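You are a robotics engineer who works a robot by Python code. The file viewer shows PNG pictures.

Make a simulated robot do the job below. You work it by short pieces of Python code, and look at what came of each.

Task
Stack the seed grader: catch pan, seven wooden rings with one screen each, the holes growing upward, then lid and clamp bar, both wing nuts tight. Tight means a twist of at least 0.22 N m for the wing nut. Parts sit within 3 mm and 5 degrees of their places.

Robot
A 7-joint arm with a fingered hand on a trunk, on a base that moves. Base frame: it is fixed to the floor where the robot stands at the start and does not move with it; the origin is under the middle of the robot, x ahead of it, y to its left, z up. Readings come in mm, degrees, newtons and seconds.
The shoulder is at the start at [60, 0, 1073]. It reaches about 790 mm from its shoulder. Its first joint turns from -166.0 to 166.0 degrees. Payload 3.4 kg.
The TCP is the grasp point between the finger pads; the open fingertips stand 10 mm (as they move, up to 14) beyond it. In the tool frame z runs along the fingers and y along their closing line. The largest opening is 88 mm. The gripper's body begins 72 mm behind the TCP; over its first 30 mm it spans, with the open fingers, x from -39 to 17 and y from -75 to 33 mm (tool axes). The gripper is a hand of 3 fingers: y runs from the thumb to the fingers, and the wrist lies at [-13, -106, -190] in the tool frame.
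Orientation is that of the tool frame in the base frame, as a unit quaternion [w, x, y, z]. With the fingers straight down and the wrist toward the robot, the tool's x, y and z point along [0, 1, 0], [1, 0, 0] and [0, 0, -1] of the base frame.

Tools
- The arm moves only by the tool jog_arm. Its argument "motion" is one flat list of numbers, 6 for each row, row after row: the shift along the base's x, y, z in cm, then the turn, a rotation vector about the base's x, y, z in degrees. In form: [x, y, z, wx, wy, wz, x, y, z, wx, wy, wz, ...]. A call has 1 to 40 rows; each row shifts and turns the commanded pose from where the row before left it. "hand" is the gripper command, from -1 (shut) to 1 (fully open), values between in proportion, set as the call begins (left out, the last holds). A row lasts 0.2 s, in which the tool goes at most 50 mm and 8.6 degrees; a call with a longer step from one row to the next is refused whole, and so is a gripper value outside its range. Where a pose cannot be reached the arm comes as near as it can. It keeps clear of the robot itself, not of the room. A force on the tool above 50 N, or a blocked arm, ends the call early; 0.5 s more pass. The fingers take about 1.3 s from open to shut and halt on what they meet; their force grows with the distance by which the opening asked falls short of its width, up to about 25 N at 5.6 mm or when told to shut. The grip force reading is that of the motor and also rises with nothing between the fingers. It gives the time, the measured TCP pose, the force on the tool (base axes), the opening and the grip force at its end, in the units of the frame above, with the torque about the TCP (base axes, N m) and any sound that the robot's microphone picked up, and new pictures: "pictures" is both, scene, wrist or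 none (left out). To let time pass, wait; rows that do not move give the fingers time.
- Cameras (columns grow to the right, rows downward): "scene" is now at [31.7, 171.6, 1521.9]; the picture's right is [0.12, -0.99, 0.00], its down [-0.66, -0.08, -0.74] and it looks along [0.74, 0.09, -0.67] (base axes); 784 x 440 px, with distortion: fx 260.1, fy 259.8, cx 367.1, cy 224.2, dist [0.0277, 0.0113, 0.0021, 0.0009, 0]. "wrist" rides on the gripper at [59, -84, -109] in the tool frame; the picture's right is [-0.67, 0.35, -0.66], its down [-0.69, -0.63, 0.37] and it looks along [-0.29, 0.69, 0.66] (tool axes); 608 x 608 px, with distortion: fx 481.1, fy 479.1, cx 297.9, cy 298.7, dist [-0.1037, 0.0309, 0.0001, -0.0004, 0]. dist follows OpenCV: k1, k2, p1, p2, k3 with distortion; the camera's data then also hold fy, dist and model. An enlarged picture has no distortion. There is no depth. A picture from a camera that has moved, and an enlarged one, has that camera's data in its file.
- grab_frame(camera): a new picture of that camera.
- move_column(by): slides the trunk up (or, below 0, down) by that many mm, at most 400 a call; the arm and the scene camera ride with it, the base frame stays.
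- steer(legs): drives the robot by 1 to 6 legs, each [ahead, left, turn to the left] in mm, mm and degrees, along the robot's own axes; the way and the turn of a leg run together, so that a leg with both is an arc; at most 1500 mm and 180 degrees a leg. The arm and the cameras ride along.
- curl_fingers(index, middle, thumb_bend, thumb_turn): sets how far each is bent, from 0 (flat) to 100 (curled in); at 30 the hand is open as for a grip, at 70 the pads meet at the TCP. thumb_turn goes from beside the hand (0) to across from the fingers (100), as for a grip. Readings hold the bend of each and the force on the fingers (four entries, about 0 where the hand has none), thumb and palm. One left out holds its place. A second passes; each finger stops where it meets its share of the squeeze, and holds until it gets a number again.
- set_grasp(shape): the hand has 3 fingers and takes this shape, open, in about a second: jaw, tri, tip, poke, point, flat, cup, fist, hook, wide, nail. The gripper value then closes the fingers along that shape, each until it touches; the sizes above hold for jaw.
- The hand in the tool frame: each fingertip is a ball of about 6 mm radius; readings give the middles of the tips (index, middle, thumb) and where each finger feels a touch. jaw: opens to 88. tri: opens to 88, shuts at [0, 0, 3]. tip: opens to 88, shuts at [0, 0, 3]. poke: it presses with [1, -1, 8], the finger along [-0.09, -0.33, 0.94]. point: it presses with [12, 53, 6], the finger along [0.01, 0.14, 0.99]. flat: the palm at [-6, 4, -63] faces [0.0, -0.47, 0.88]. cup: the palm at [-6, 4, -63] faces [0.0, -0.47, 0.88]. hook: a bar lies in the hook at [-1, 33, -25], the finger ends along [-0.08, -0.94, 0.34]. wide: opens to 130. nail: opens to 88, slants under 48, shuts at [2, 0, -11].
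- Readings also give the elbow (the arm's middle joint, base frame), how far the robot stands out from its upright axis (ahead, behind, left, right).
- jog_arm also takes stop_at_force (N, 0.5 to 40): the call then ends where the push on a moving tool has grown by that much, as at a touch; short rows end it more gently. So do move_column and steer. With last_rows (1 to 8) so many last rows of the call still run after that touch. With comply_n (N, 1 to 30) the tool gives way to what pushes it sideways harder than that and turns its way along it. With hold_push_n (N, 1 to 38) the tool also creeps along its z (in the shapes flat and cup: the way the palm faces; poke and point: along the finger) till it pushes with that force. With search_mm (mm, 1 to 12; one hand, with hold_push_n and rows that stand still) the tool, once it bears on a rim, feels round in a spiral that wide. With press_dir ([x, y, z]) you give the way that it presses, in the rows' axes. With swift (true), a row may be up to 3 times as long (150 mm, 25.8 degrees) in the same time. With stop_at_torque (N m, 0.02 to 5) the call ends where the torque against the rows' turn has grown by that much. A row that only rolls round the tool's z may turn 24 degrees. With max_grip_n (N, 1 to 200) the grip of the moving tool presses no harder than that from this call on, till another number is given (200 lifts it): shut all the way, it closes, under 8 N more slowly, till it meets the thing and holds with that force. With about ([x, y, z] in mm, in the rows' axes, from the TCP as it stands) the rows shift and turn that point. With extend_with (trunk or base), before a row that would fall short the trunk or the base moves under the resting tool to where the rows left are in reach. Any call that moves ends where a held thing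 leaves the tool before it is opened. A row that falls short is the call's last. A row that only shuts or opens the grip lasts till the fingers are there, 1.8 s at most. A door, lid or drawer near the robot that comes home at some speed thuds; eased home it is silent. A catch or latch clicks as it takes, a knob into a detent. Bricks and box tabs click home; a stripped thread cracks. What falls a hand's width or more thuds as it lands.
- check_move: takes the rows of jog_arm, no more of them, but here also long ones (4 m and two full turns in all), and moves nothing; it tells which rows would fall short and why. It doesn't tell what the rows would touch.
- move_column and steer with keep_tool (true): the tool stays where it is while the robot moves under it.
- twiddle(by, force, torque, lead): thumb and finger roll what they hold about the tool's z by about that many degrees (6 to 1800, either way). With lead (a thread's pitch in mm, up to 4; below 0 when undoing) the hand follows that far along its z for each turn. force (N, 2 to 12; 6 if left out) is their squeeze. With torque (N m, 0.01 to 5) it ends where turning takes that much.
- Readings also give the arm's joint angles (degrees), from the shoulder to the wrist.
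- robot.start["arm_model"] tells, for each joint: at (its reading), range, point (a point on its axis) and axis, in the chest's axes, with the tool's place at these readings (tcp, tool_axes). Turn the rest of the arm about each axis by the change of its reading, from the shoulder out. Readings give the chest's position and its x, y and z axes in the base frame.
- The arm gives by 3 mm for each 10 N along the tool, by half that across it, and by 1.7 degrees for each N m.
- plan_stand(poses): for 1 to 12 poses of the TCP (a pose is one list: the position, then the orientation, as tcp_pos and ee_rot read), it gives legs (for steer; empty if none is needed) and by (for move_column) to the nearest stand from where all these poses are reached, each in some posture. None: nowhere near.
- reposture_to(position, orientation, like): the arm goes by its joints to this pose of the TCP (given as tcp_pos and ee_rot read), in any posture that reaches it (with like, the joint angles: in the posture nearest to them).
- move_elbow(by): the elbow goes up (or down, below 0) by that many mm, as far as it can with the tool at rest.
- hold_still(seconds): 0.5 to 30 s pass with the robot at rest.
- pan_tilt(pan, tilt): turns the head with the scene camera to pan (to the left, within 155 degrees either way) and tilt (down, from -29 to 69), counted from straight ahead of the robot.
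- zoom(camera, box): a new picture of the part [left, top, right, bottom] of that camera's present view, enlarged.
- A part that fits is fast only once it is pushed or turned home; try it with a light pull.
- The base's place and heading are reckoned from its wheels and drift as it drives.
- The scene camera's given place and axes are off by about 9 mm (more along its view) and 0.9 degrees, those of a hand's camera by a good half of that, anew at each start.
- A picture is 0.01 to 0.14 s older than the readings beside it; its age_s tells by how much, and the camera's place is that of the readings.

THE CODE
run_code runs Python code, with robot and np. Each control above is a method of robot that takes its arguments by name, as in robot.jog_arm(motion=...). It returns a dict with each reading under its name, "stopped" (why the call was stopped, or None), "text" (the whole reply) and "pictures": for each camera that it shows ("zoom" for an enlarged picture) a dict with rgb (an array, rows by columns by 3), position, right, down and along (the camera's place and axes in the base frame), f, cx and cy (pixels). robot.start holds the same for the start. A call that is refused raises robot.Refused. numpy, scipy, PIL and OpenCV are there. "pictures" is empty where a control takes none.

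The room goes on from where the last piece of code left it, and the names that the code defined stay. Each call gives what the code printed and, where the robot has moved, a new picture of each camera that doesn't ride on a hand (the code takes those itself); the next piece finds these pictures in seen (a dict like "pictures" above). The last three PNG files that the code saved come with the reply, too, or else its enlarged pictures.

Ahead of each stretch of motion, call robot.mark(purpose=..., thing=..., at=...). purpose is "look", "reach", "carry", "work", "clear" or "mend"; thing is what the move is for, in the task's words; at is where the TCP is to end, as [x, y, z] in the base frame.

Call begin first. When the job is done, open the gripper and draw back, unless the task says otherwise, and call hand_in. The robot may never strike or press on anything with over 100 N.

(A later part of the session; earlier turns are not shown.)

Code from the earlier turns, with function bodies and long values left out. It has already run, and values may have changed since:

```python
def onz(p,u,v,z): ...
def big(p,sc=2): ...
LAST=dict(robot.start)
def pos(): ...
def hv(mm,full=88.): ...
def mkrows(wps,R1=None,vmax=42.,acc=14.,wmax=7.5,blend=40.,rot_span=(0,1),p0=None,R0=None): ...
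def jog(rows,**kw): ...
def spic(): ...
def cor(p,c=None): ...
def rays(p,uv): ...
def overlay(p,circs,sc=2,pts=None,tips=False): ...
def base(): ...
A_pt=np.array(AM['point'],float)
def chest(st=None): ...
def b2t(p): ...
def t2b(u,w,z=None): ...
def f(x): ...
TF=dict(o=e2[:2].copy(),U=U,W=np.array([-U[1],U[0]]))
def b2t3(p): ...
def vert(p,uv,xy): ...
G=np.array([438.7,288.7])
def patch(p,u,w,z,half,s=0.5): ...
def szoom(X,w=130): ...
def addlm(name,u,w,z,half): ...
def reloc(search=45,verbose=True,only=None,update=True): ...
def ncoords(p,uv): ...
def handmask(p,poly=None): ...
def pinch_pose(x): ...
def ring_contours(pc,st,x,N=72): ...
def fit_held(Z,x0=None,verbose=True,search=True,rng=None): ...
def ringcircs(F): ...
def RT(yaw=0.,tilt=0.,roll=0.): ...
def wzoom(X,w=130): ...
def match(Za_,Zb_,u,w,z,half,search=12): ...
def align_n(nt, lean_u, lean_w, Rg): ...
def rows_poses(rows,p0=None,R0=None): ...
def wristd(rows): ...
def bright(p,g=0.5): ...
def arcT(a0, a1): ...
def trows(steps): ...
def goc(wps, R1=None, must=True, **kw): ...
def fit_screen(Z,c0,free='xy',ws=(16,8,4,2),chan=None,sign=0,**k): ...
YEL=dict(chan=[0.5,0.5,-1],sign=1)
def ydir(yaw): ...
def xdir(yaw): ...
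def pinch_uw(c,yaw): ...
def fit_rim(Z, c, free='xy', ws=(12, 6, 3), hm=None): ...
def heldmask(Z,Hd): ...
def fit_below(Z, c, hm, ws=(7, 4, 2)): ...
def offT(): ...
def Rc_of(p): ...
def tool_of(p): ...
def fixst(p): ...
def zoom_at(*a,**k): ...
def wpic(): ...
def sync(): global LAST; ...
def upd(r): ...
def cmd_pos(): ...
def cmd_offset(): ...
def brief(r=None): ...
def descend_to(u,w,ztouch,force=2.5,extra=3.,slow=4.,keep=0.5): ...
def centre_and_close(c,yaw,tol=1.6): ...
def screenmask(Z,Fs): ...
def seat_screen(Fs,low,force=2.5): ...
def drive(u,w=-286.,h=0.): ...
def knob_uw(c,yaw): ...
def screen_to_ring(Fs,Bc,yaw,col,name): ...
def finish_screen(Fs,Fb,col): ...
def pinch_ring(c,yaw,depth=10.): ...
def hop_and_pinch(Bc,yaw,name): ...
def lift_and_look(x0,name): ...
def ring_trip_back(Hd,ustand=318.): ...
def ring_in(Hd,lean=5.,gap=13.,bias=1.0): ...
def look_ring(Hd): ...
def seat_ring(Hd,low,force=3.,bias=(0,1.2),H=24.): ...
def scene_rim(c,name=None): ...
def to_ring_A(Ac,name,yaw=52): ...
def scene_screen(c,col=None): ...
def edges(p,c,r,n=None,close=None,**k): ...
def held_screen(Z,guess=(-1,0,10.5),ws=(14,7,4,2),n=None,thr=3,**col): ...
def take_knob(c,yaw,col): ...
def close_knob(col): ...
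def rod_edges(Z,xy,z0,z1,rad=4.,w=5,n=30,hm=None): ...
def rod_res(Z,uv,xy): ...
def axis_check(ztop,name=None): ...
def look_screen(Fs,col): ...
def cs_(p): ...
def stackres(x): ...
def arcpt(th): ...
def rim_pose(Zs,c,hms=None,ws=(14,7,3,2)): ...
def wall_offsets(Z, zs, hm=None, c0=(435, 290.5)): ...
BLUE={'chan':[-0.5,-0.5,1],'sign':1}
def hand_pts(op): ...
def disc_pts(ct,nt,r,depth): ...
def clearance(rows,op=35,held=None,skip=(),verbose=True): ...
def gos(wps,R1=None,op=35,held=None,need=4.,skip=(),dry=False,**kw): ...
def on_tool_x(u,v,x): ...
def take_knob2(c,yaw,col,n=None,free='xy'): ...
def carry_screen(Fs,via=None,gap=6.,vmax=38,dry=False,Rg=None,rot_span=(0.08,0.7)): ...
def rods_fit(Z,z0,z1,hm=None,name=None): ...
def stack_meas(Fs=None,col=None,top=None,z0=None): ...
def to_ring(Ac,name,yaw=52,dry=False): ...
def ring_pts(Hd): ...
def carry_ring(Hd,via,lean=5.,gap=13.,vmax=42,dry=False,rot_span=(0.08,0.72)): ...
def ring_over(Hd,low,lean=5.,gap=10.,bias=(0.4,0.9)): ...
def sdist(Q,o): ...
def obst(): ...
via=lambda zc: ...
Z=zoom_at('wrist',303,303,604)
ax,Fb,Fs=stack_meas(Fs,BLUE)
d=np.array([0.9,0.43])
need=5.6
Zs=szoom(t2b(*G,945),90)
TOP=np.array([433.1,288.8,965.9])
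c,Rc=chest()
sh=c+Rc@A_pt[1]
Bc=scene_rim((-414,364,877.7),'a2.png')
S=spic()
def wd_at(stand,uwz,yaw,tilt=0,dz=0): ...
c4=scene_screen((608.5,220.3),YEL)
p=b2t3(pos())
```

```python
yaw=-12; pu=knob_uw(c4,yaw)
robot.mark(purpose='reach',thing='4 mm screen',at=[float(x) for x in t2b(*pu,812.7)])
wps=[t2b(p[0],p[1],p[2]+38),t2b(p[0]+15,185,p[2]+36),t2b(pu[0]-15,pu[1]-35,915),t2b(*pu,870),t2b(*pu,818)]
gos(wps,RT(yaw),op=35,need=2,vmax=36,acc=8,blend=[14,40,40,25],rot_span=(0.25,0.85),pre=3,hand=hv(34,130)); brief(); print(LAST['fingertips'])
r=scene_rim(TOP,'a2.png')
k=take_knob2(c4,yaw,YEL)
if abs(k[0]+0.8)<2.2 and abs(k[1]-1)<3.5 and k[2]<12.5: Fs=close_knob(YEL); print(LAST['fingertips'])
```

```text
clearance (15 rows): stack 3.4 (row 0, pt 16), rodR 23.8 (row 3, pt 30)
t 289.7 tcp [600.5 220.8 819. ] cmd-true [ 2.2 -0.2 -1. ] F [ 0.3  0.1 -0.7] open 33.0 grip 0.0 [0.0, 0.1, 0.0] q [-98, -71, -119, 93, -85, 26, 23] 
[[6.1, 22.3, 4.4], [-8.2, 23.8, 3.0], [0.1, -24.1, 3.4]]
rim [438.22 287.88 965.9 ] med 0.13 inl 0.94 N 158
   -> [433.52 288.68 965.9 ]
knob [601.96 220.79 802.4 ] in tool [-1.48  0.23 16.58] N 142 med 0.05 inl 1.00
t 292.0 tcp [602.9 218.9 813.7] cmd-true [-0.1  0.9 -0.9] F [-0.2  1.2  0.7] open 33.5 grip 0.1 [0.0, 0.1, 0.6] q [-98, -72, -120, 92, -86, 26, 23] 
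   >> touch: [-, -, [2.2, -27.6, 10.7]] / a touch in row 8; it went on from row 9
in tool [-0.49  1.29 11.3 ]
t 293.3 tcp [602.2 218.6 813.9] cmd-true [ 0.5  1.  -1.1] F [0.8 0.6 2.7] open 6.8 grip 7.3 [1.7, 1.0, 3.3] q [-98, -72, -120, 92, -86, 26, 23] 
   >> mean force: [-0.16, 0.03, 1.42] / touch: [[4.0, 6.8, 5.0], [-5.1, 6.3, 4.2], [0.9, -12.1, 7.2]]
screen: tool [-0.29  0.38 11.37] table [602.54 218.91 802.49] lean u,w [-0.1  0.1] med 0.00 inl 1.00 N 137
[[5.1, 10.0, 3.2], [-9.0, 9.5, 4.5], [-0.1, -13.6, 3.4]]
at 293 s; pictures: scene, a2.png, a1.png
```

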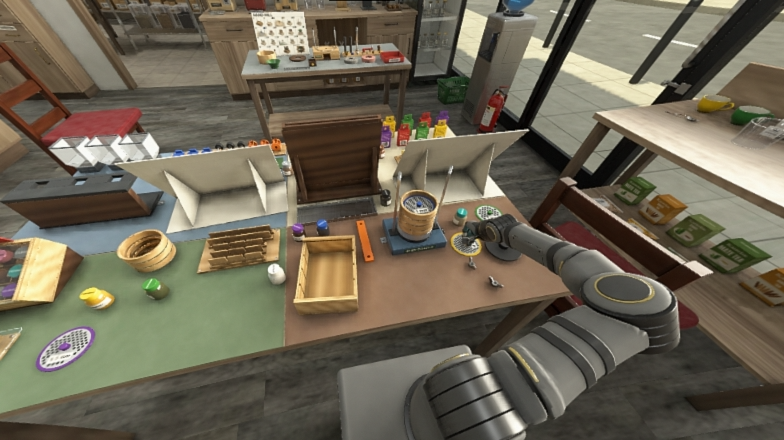

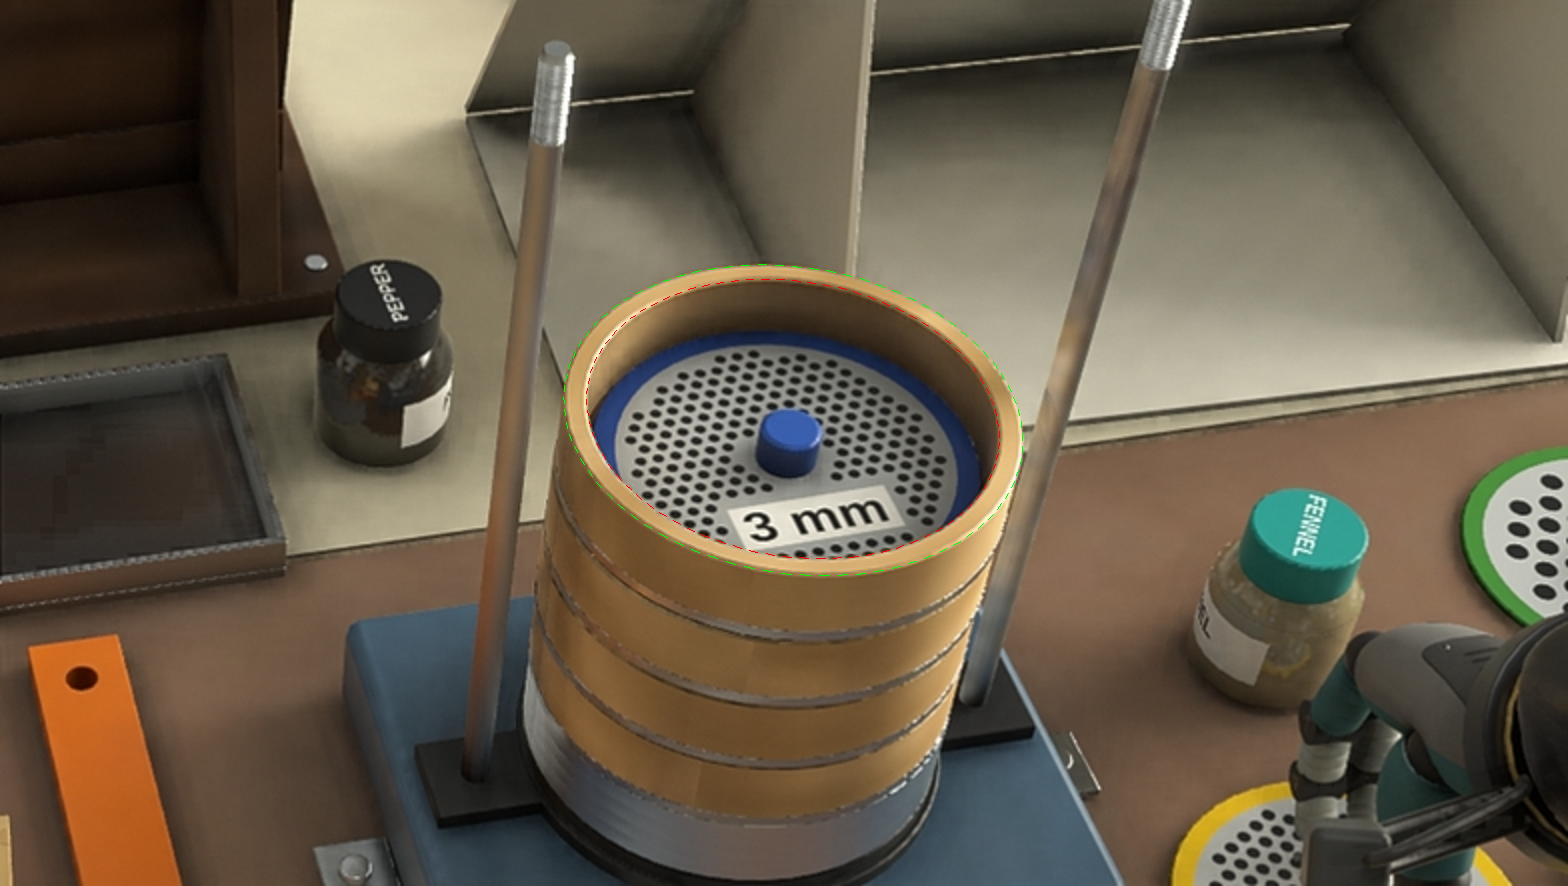

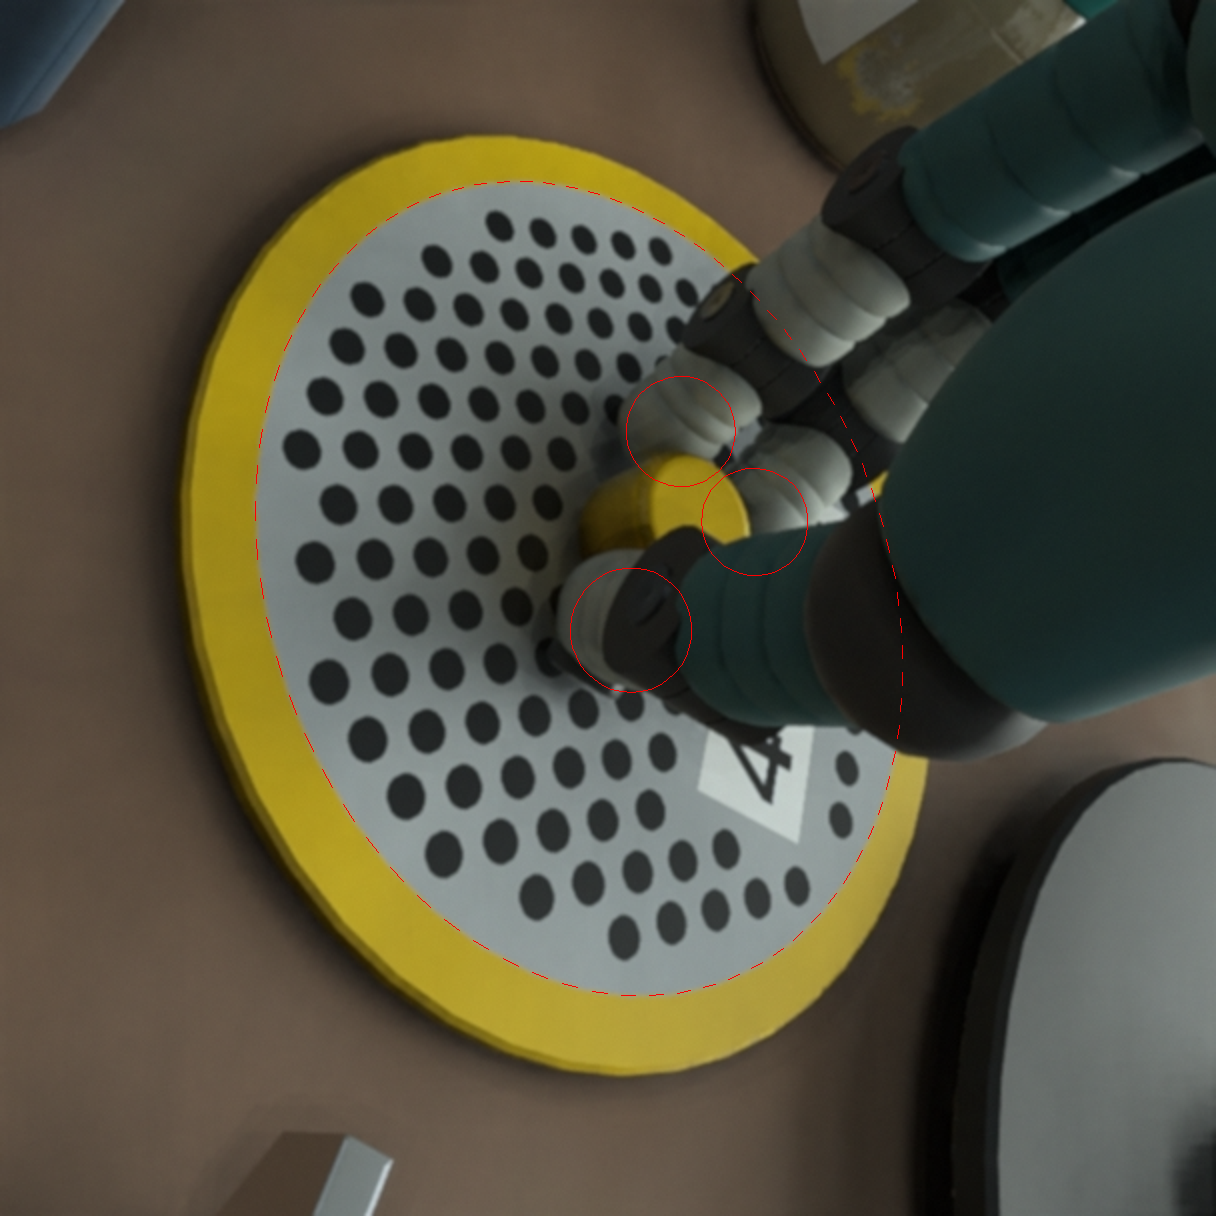

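```python
def regrip(col):
    jog(trows([(0,0,0.9),(0,0,0),(0,0,0),(0,0,0)]),hand=-1,max_grip_n=14); brief()
    Z=zoom_at('wrist',280,390,400); F=held_screen(Z,(-1,1,11),thr=2,**col); overlay(Z,[F],tips=True).save('a1.png'); print(LAST['fingertips']); return F
Fs=regrip(YEL)
```

```text
t 294.3 tcp [601.8 218.8 813.3] cmd-true [0.9 1.  0.4] F [-0.1  0.4  0.7] open 9.6 grip 10.3 [6.7, 4.4, 9.7] q [-98, -72, -120, 92, -86, 26, 23] 
   >> mean force: [-0.04, 0.02, 0.29] / touch: [[3.3, 6.9, 3.0], [-6.2, 6.2, 2.8], [0.2, -7.6, 3.1]]
screen: tool [-0.29  0.7  10.66] table [602.23 219.42 802.68] lean u,w [0.18 0.15] med 0.01 inl 1.00 N 137
[[5.0, 9.5, 3.3], [-8.6, 9.5, 3.5], [-0.3, -12.4, 2.9]]
at 294 s; pictures: scene, a1.png
```

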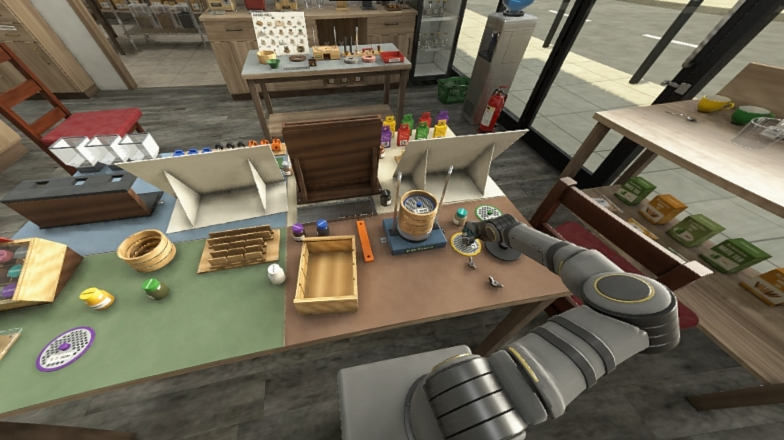

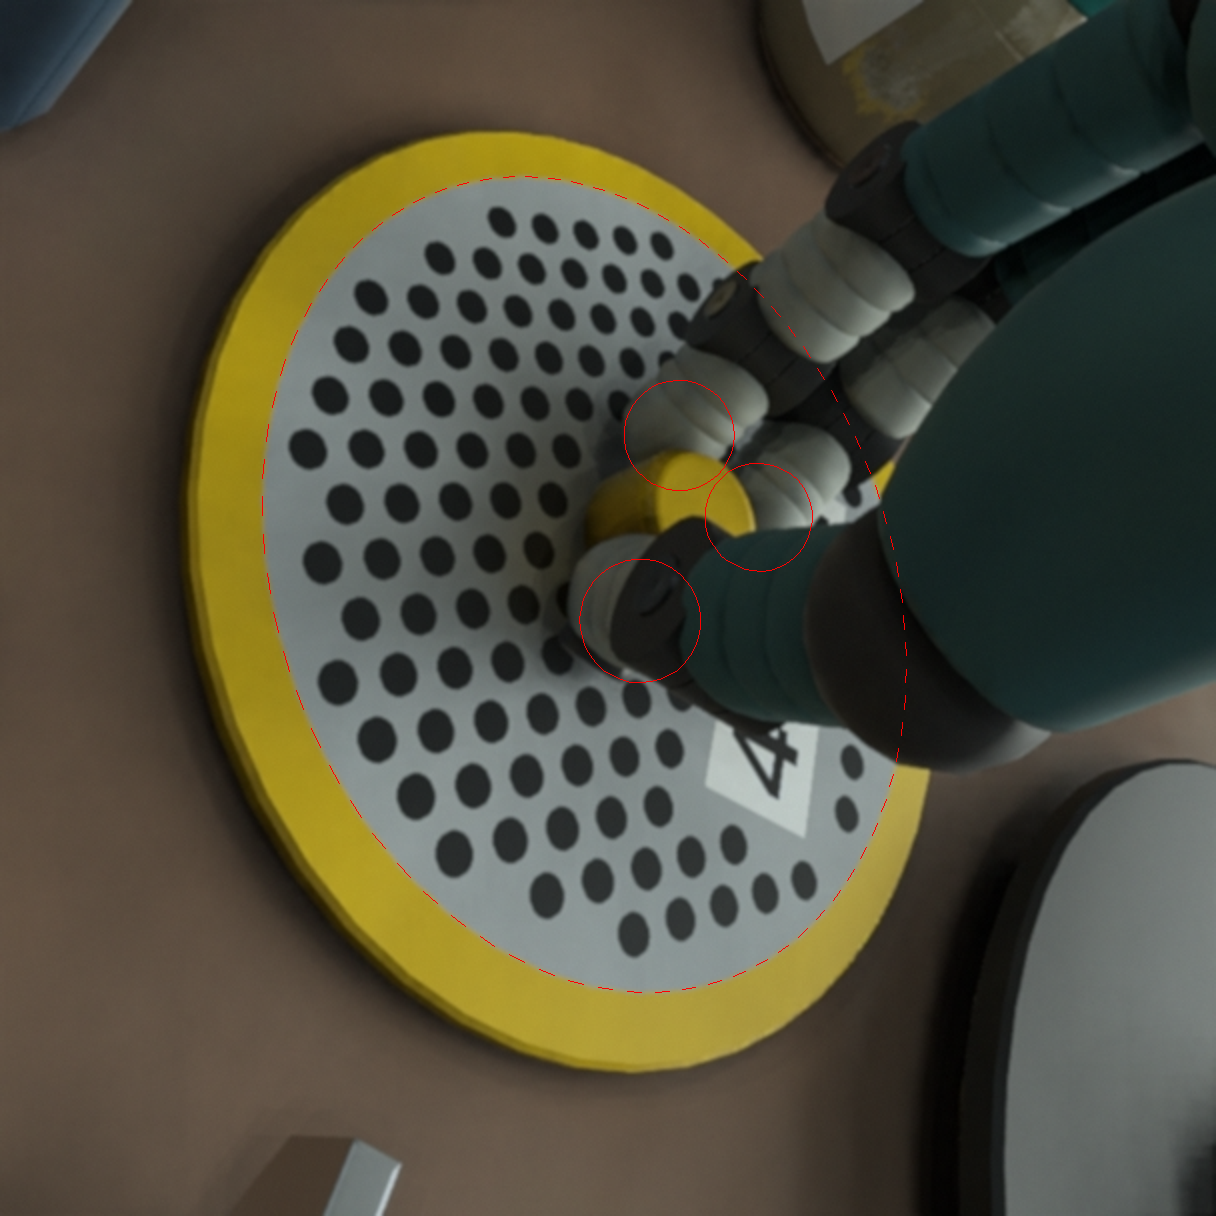

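```python
p=b2t3(pos()); R1=align_n(Fs['nt'],0,0,RT(33))
wps=[t2b(p[0],p[1]-2,p[2]+45),t2b(575,150,915),t2b(430,135,935),t2b(200,165,935),t2b(-20,270,928)]
kw=dict(op=12,held=disc_pts(Fs['tool'],Fs['nt'],50.5,2.),vmax=42,acc=8,blend=[25,50,60,70],rot_span=(0.15,0.95))
gos(wps,R1,dry=True,**kw)
robot.mark(purpose='carry',thing='4 mm screen, into wooden ring 5',at=[float(x) for x in t2b(Bc[0],Bc[1],Bc[2]-7)])
gos(wps,R1,need=12,**kw); brief()
Z=zoom_at('wrist',280,390,400); Fs=held_screen(Z,Fs['tool'],thr=2,**YEL)
```

```text
clearance (23 rows): gbase 24.2 (row 2, pt 80)
would fall short: row 21, 22, 23 (row 21: joint 1 at its end (1 is at the shoulder); short by 13.0 mm and 0.0 degrees; another posture of the arm reaches the last pose; with extend_with the robot looks for a place from which the rows are in reach)
wrist distance 275.0 491.0
clearance (23 rows): gbase 24.2 (row 2, pt 80)
CHECK: would fall short: row 21, 22, 23 (row 21: joint 1 at its end (1 is at the shoulder); short by 13.0 mm and 0.0 degrees; another posture of the arm reaches the last pose; with extend_with the robot looks for a place from which the rows are in reach) wrist distance 275.0 491.0
Traceback (most recent call last):
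  File "code131", line 7, in <module>
    gos(wps,R1,need=12,**kw); brief()
    ~~~^^^^^^^^^^^^^^^^^^^^^
  File "code96", line 53, in gos
    return goc(wps,R1,**kw)
  File "code53", line 15, in goc
    if must: raise RuntimeError('not moved')
             ^^^^^^^^^^^^^^^^^^^^^^^^^^^^^^^
RuntimeError: not moved
at 294 s; pictures: scene
```

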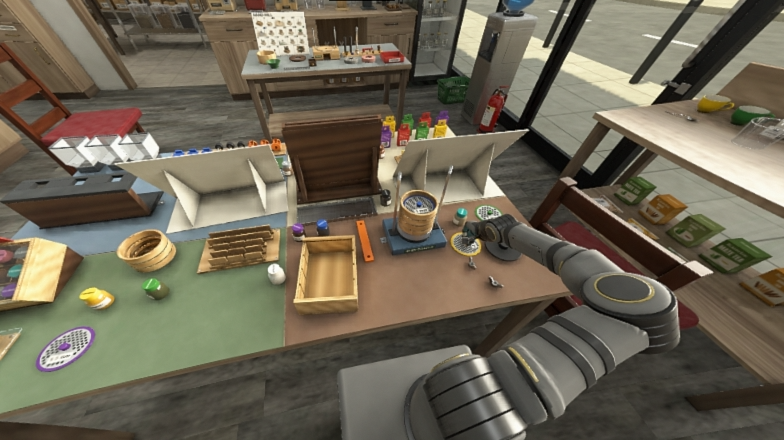

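```python
import itertools
def chk_rows(rows):
    rr=rows
    while len(rr)>40:
        if len(rr)%2: rr=np.r_[rr,np.zeros((1,6))]
        rr=rr[0::2]+rr[1::2]
    return robot.check_move(motion=[float(x) for x in rr.ravel()])['text']
P0=pos()+cmd_offset()
for w1,w2,z,span in itertools.product((135,110),(140,115,100),(935,975),((0.15,0.95),(0.4,1.0))):
    wps=[t2b(p[0],p[1]-2,p[2]+45),t2b(575,150,915),t2b(430,w1,z),t2b(200,w2,z),t2b(-20,270,928)]
    rows=mkrows(wps,R1,p0=P0,vmax=42,acc=8,blend=[25,50,60,70],rot_span=span); wd=wristd(rows)
    print(w1,w2,z,span,wd.min(),chk_rows(rows).split('\n')[0][:70])
print(chk_rows(rows))
```

```text
135 140 935 (0.15, 0.95) 263.0 would fall short: row 21, 22, 23 (row 21: joint 1 at its end (1 is at 
135 140 935 (0.4, 1.0) 259.0 every row is in reach
135 140 975 (0.15, 0.95) 274.0 every row is in reach
135 140 975 (0.4, 1.0) 269.0 every row is in reach
135 115 935 (0.15, 0.95) 248.0 every row is in reach
135 115 935 (0.4, 1.0) 245.0 every row is in reach
135 115 975 (0.15, 0.95) 259.0 every row is in reach
135 115 975 (0.4, 1.0) 256.0 every row is in reach
135 100 935 (0.15, 0.95) 238.0 every row is in reach
135 100 935 (0.4, 1.0) 235.0 every row is in reach
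135 100 975 (0.15, 0.95) 249.0 every row is in reach
135 100 975 (0.4, 1.0) 247.0 every row is in reach
110 140 935 (0.15, 0.95) 251.0 would fall short: row 21, 22, 23 (row 21: joint 1 at its end (1 is at 
110 140 935 (0.4, 1.0) 244.0 every row is in reach
110 140 975 (0.15, 0.95) 262.0 every row is in reach
110 140 975 (0.4, 1.0) 256.0 every row is in reach
110 115 935 (0.15, 0.95) 239.0 every row is in reach
110 115 935 (0.4, 1.0) 234.0 every row is in reach
110 115 975 (0.15, 0.95) 251.0 every row is in reach
110 115 975 (0.4, 1.0) 246.0 every row is in reach
110 100 935 (0.15, 0.95) 230.0 would fall short: row 13 (row 13: joint 4 at its end (1 is at the shou
110 100 935 (0.4, 1.0) 227.0 would fall short: row 12, 13 (row 12: joint 4 at its end (1 is at the 
110 100 975 (0.15, 0.95) 242.0 every row is in reach
110 100 975 (0.4, 1.0) 239.0 every row is in reach
every row is in reach
fingertips at the last pose, as now bent (base frame): [[937.0, -629.0, 925.0], [942.0, -616.0, 925.0], [960.0, -629.0, 926.0]]
at 294 s; pictures: scene
```

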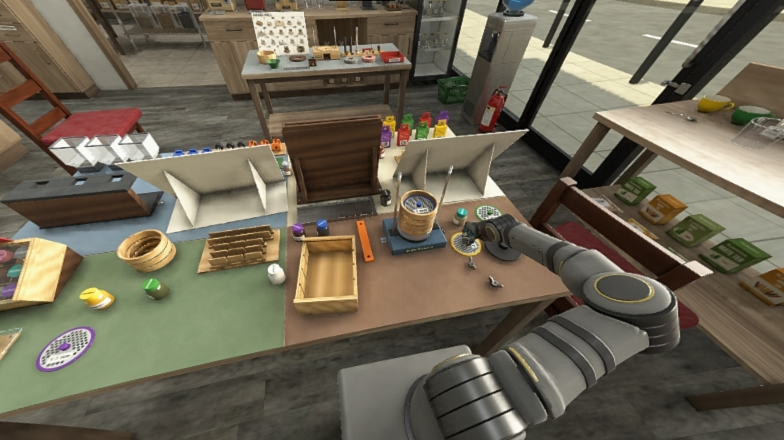

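```python
wps=[t2b(p[0],p[1]-2,p[2]+45),t2b(575,150,915),t2b(430,135,970),t2b(200,115,970),t2b(-20,270,928)]
kw=dict(op=12,held=disc_pts(Fs['tool'],Fs['nt'],50.5,2.),vmax=40,acc=8,blend=[25,50,60,70],rot_span=(0.35,1.0))
rows=gos(wps,R1,dry=True,**kw)
ext=mkrows([t2b(-200,100,900)],RT(58),p0=wps[-1],R0=R1); print(chk_rows(np.r_[rows,ext]).split('\n')[0])
robot.mark(purpose='carry',thing='4 mm screen, into wooden ring 5',at=[float(x) for x in t2b(Bc[0],Bc[1],Bc[2]-7)])
gos(wps,R1,need=12,**kw); brief()
Z=zoom_at('wrist',280,390,400); Fs=held_screen(Z,Fs['tool'],thr=2,**YEL)
Zs=szoom(t2b(-135,310,830),150); big(Zs,2).save('a1.png'); big(wpic(),1).save('a2.png')
```

```text
clearance (25 rows): gbase 24.3 (row 2, pt 80)
every row is in reach
wrist distance 255.0 491.0
every row is in reach
clearance (25 rows): gbase 24.3 (row 2, pt 80)
t 301.0 tcp [-22.1 271.9 927.5] cmd-true [ 2.2 -2.1  0.3] F [-0.2  0.4  0. ] open 9.8 grip 9.4 [5.6, 6.3, 8.7] q [-40, 44, -10, 76, 14, 24, -10] 
   >> touch: [[3.1, 6.0, 3.0], [-6.7, 6.5, 2.9], [-1.0, -7.7, 1.8]]
screen: tool [-0.7   0.71 10.01] table [-21.86 272.99 917.46] lean u,w [1.08 0.76] med 0.00 inl 1.00 N 137
at 301 s; pictures: scene, a1.png, a2.png
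```

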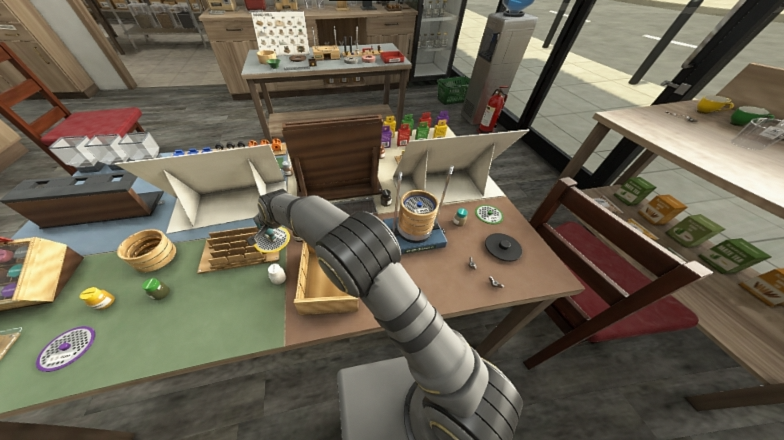

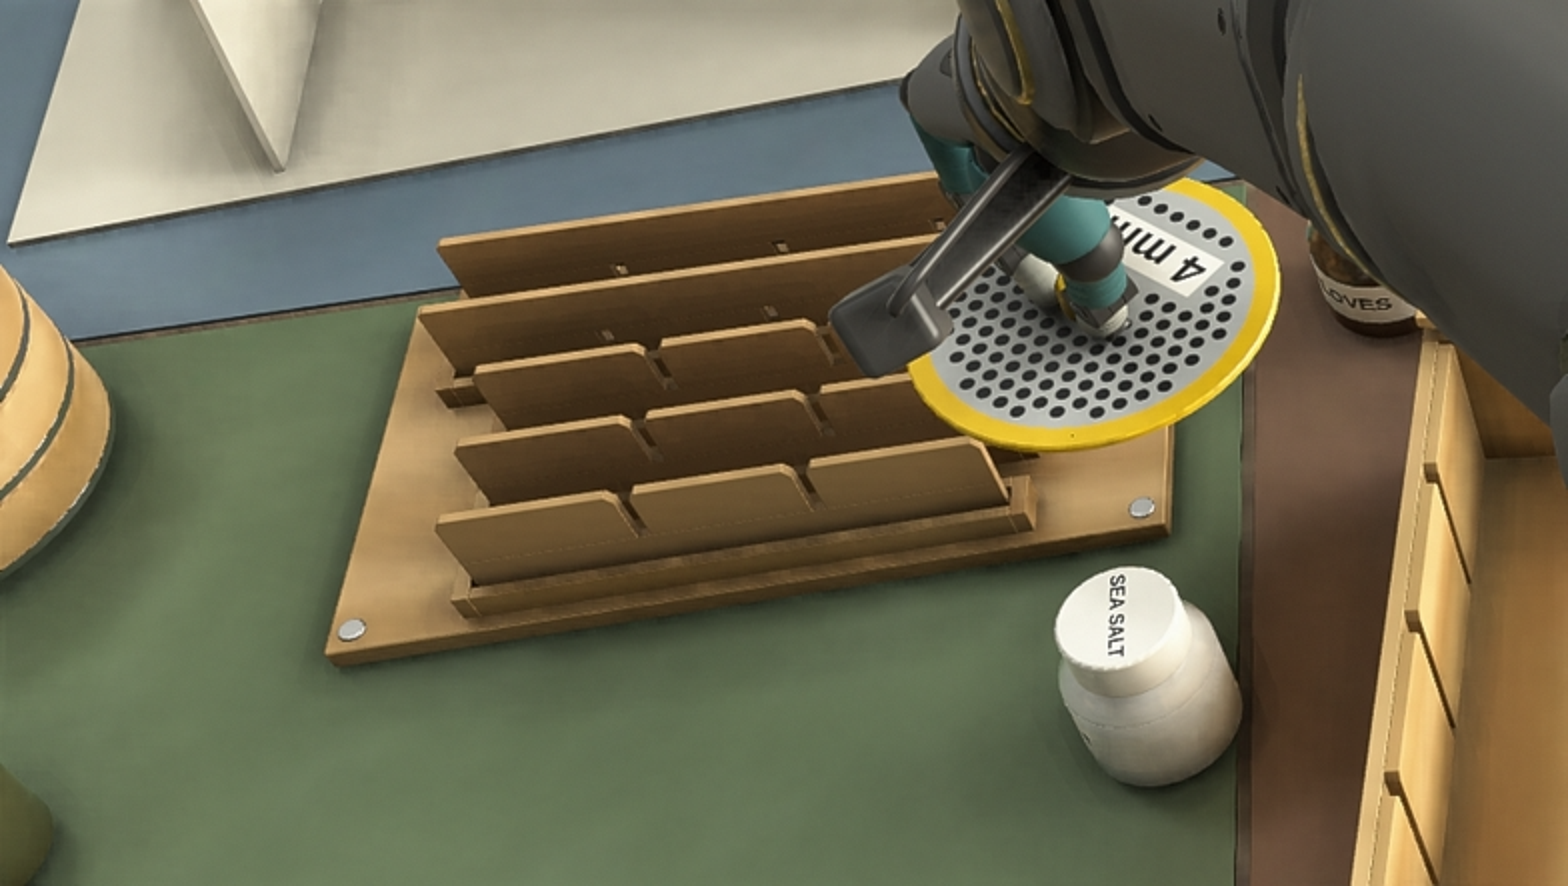

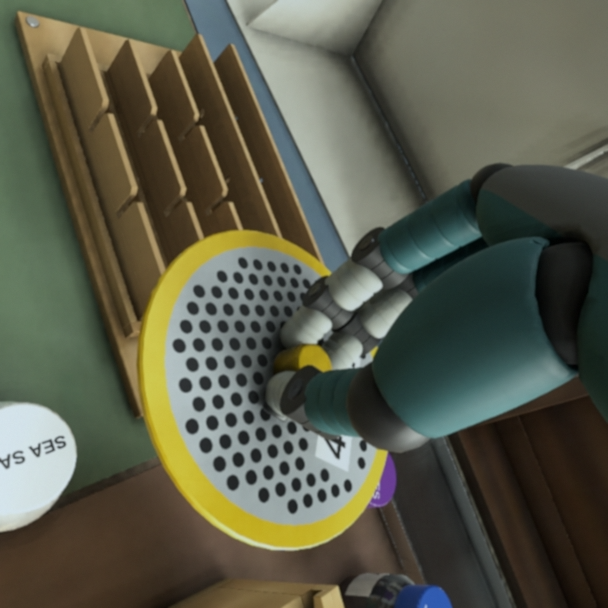

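```python
Wp=wpic()
o1,d1=rays(cs_(Zs),np.array([[210,154.]])); o2,d2=rays(cor(Wp),np.array([[198,35.]]))
def tri2(L):
    A=np.zeros((3,3)); b=np.zeros(3)
    for o,d in L:
        o=np.ravel(o)[:3]; d=np.ravel(d)[:3]; d=d/np.linalg.norm(d); M=np.eye(3)-np.outer(d,d); A+=M; b+=M@o
    X=np.linalg.solve(A,b); return X,[np.linalg.norm(np.cross(X-np.ravel(o)[:3],np.ravel(d)[:3]/np.linalg.norm(d))) for o,d in L]
X,e=tri2([(o1,d1),(o2,d2)]); print(b2t3(X),e)
assert X[2]<890 and max(e)<5
drive(-62,-236)
Bc=scene_rim(Bc,'a1.png'); r=scene_rim(TOP,'a2.png')
```

```text
[-248.59  372.3   844.96] [np.float64(0.431042838899755), np.float64(0.4310428388997034)]
[[44.9, 373.0, 1.27]]
t 303.4 tcp [-407.6  310.   927.6] cmd-true [-1.1 -0.3 -0.5] F [-0.8 -0.  -0.9] open 9.9 grip 10.0 [6.3, 5.9, 7.9] q [-40, 44, -9, 77, 14, 23, -11] 
   >> touch: [[3.2, 7.1, 2.4], [-7.2, 7.0, 3.0], [-0.6, -8.0, 1.8]]
reloc: turn -0.24, shift at grader [-0.67 -0.79] inliers 10/11 fennel(-0.1,0.1) oregano(-0.3,0.2) turmeric(-0.0,0.0) k1(-33.5,-36.2) s7(-0.0,0.7) s5(0.3,0.0) pepper(-0.3,0.2) boxc(0.0,0.0) basec(0.7,-1.2) sheetc(-0.1,-0.2) nut2(-0.3,0.2)
robot in table frame [ -64.01 -241.02] heading 0.2
rim [-409.71  362.35  877.7 ] med 0.36 inl 0.71 N 91
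   -> [-414.41  363.15  877.7 ]
rim [437.83 288.05 965.9 ] med 0.12 inl 0.94 N 154
   -> [433.13 288.85 965.9 ]
at 303 s; pictures: scene, a1.png, a2.png
```

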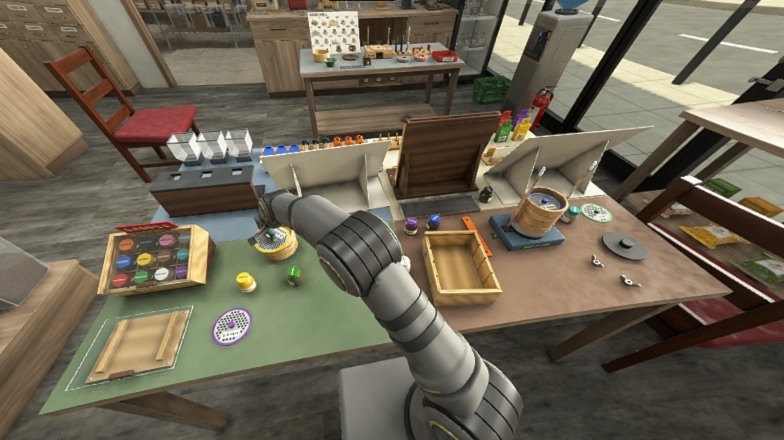

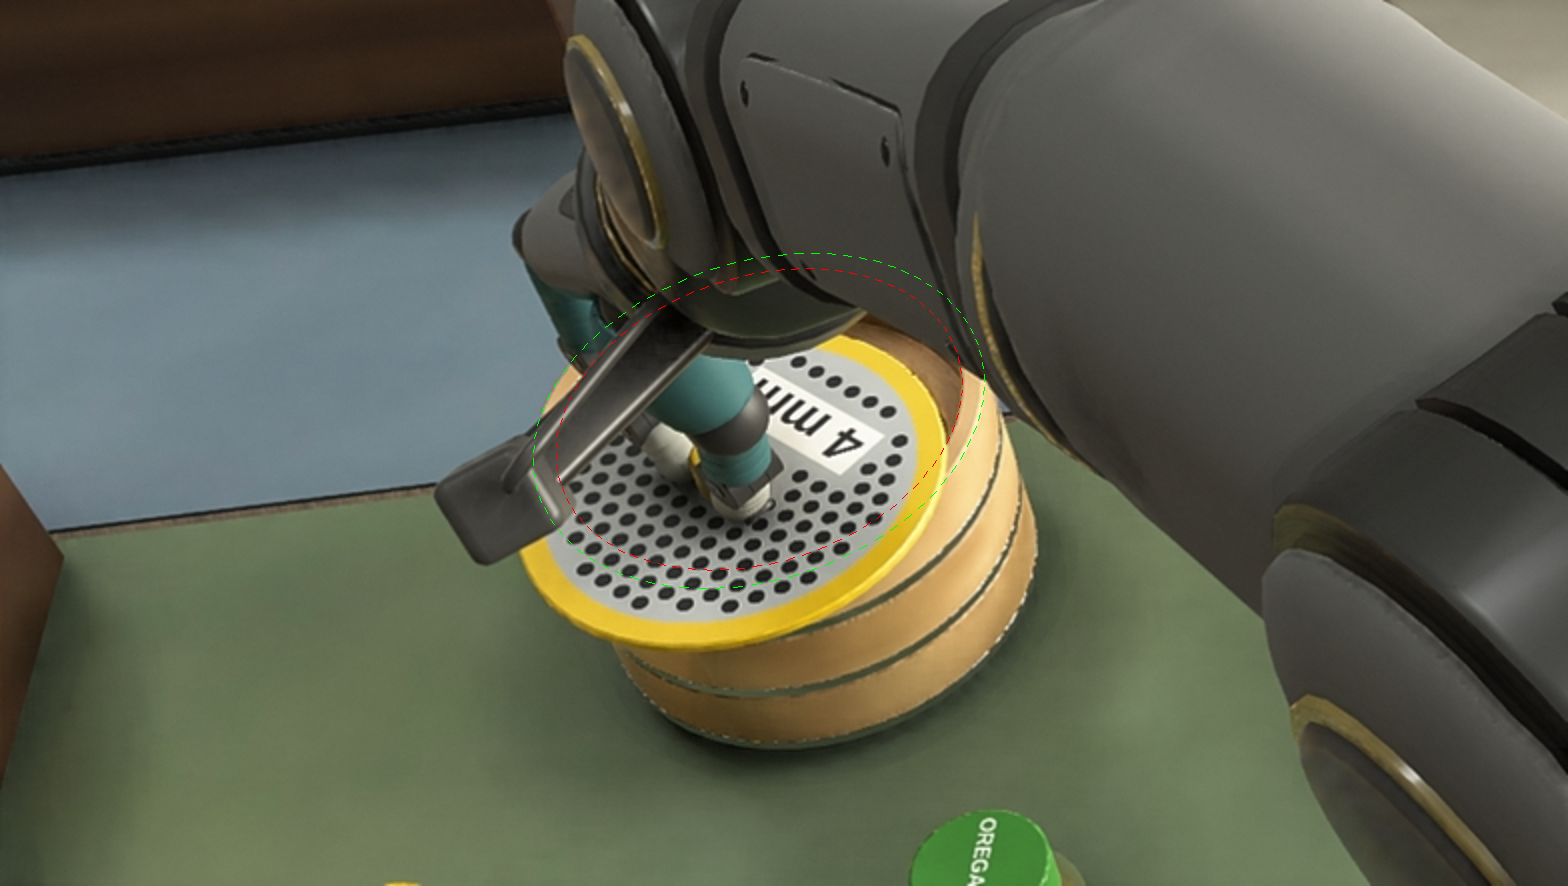

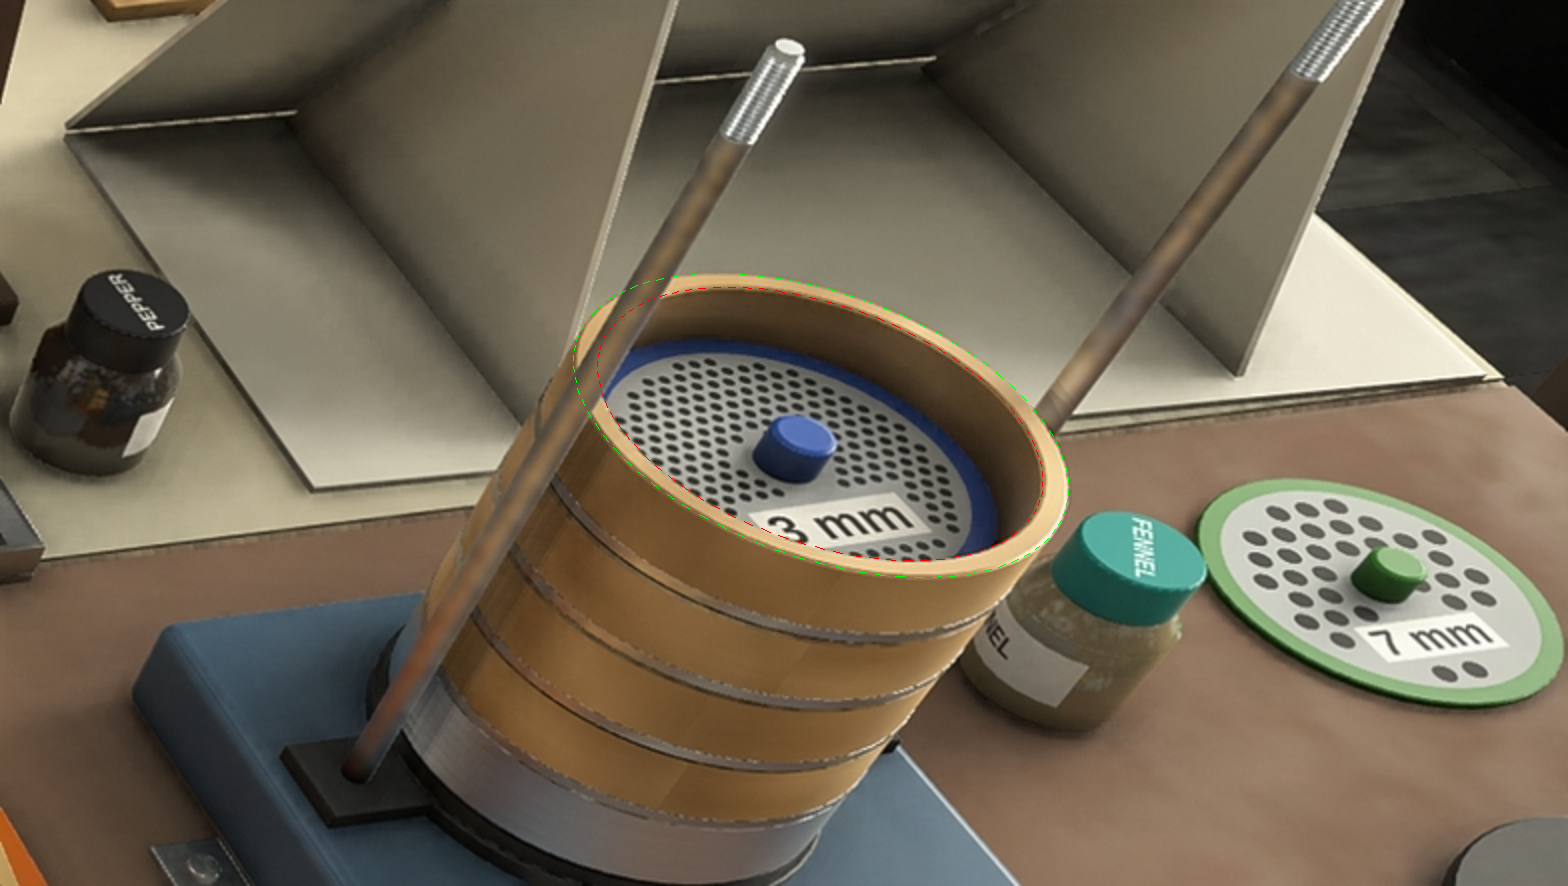

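```python
Bc=np.array([-413.9,362.9,877.7]); OB_EXTRA={'B':('h',Bc[0],Bc[1],58.,Bc[2]),'rack':('b',-270,-10,250,390,850.)}
Z=zoom_at('wrist',280,390,400); Fs=held_screen(Z,Fs['tool'],thr=2,**YEL)
R1=align_n(Fs['nt'],0,0,RT(34)); pre=t2b(Bc[0],Bc[1],Bc[2]+8)-R1@Fs['tool']; tp=b2t3(pre)
gos([t2b(tp[0],tp[1]-3,tp[2]+16),pre],R1,op=12,held=disc_pts(Fs['tool'],Fs['nt'],50.5,2.),vmax=24,acc=6,blend=12); brief()
Z=zoom_at('wrist',240,400,420); Fs=held_screen(Z,Fs['tool'],**YEL)
Fb=fit_rim(Z,t2b(*Bc),ws=(10,5,2),hm=screenmask(Z,Fs)); overlay(Z,[Fs,Fb,(Fb['c'],57.8)],pts=Fb['pts']).save('a1.png')
```

```text
screen: tool [-0.49  0.76 10.06] table [-406.98  308.2   917.55] lean u,w [0.23 0.76] med 0.00 inl 1.00 N 135
clearance (7 rows): B 6.2 (row 6, pt 84)
t 305.4 tcp [-412.2  362.4  896.4] cmd-true [-1.8 -0.7 -0.7] F [ 0.5  0.8 -0.7] open 9.9 grip 9.5 [6.2, 5.6, 7.8] q [-36, 59, -9, 56, 14, 28, -11] 
   >> touch: [[3.1, 6.7, 3.1], [-6.7, 6.4, 2.6], [0.3, -8.8, 2.3]]
screen: tool [-0.5   0.74 10.02] table [-412.13  363.45  886.42] lean u,w [-0.09 -0.13] med 0.01 inl 1.00 N 136
rim [-413.77  365.2   877.7 ] med 0.11 inl 1.00 N 64
at 305 s; pictures: scene, a1.png
```

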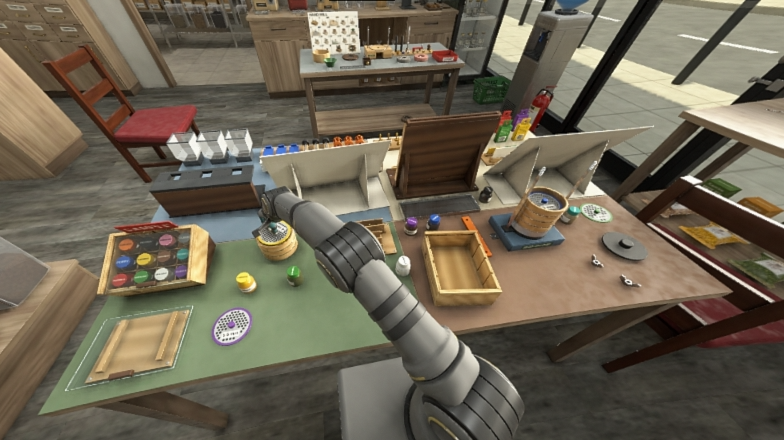

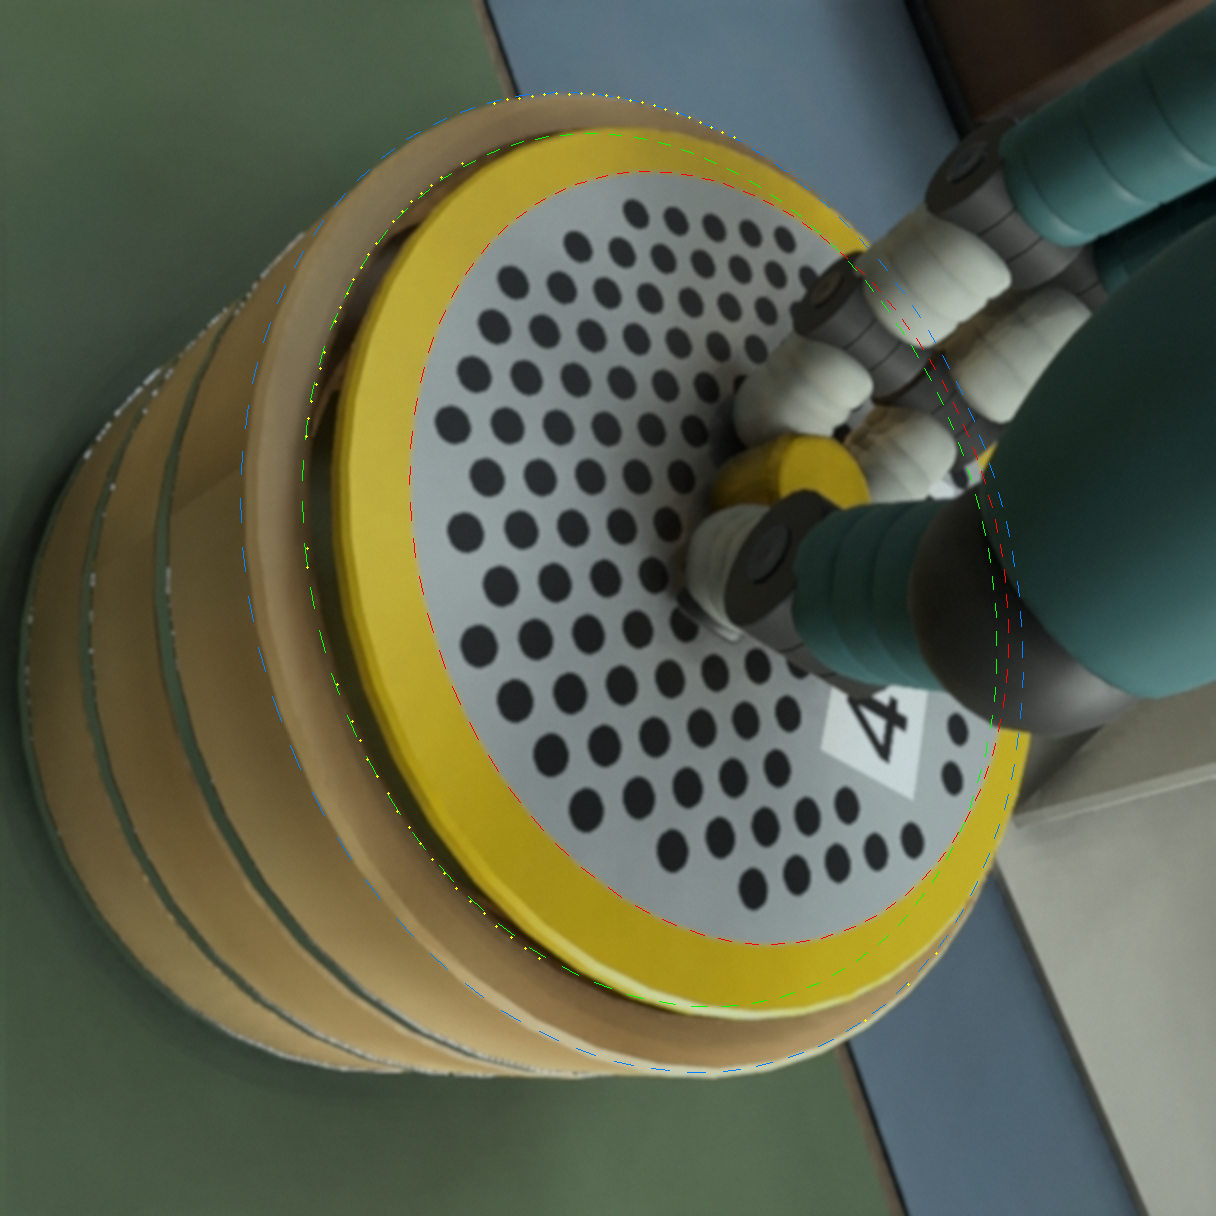

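```python
Fb=fit_rim(Z,Fb['c']+[0,0,1],free='xyz',ws=(6,3,2),hm=screenmask(Z,Fs))
assert abs(Fb['c'][2]-878)<2.5
Fs,Fb=finish_screen(Fs,Fb,YEL)
```

```text
rim [-413.26  364.85  878.67] med 0.06 inl 1.00 N 73
t 308.9 tcp [-413.3  364.1  870.2] cmd-true [-0.8 -0.4 -0.9] F [ 0.9 -0.4 -0.8] open 10.5 grip 11.3 [9.0, 8.9, 10.7] q [-35, 62, -8, 55, 14, 26, -11] | stopped
   >> touch: [[4.1, 6.9, 4.2], [-5.9, 7.0, 4.6], [0.2, -8.4, 2.4]] / stopped in row 13
expected z 870.7
screen: tool [-0.85  0.79 10.01] table [-412.92  365.46  860.21] lean u,w [-0.23 -0.09] med 0.02 inl 1.00 N 101
rim [-413.22  364.54  878.67] med 0.07 inl 1.00 N 99
below the rim by 18.5
at 309 s; pictures: scene, a2.png
```

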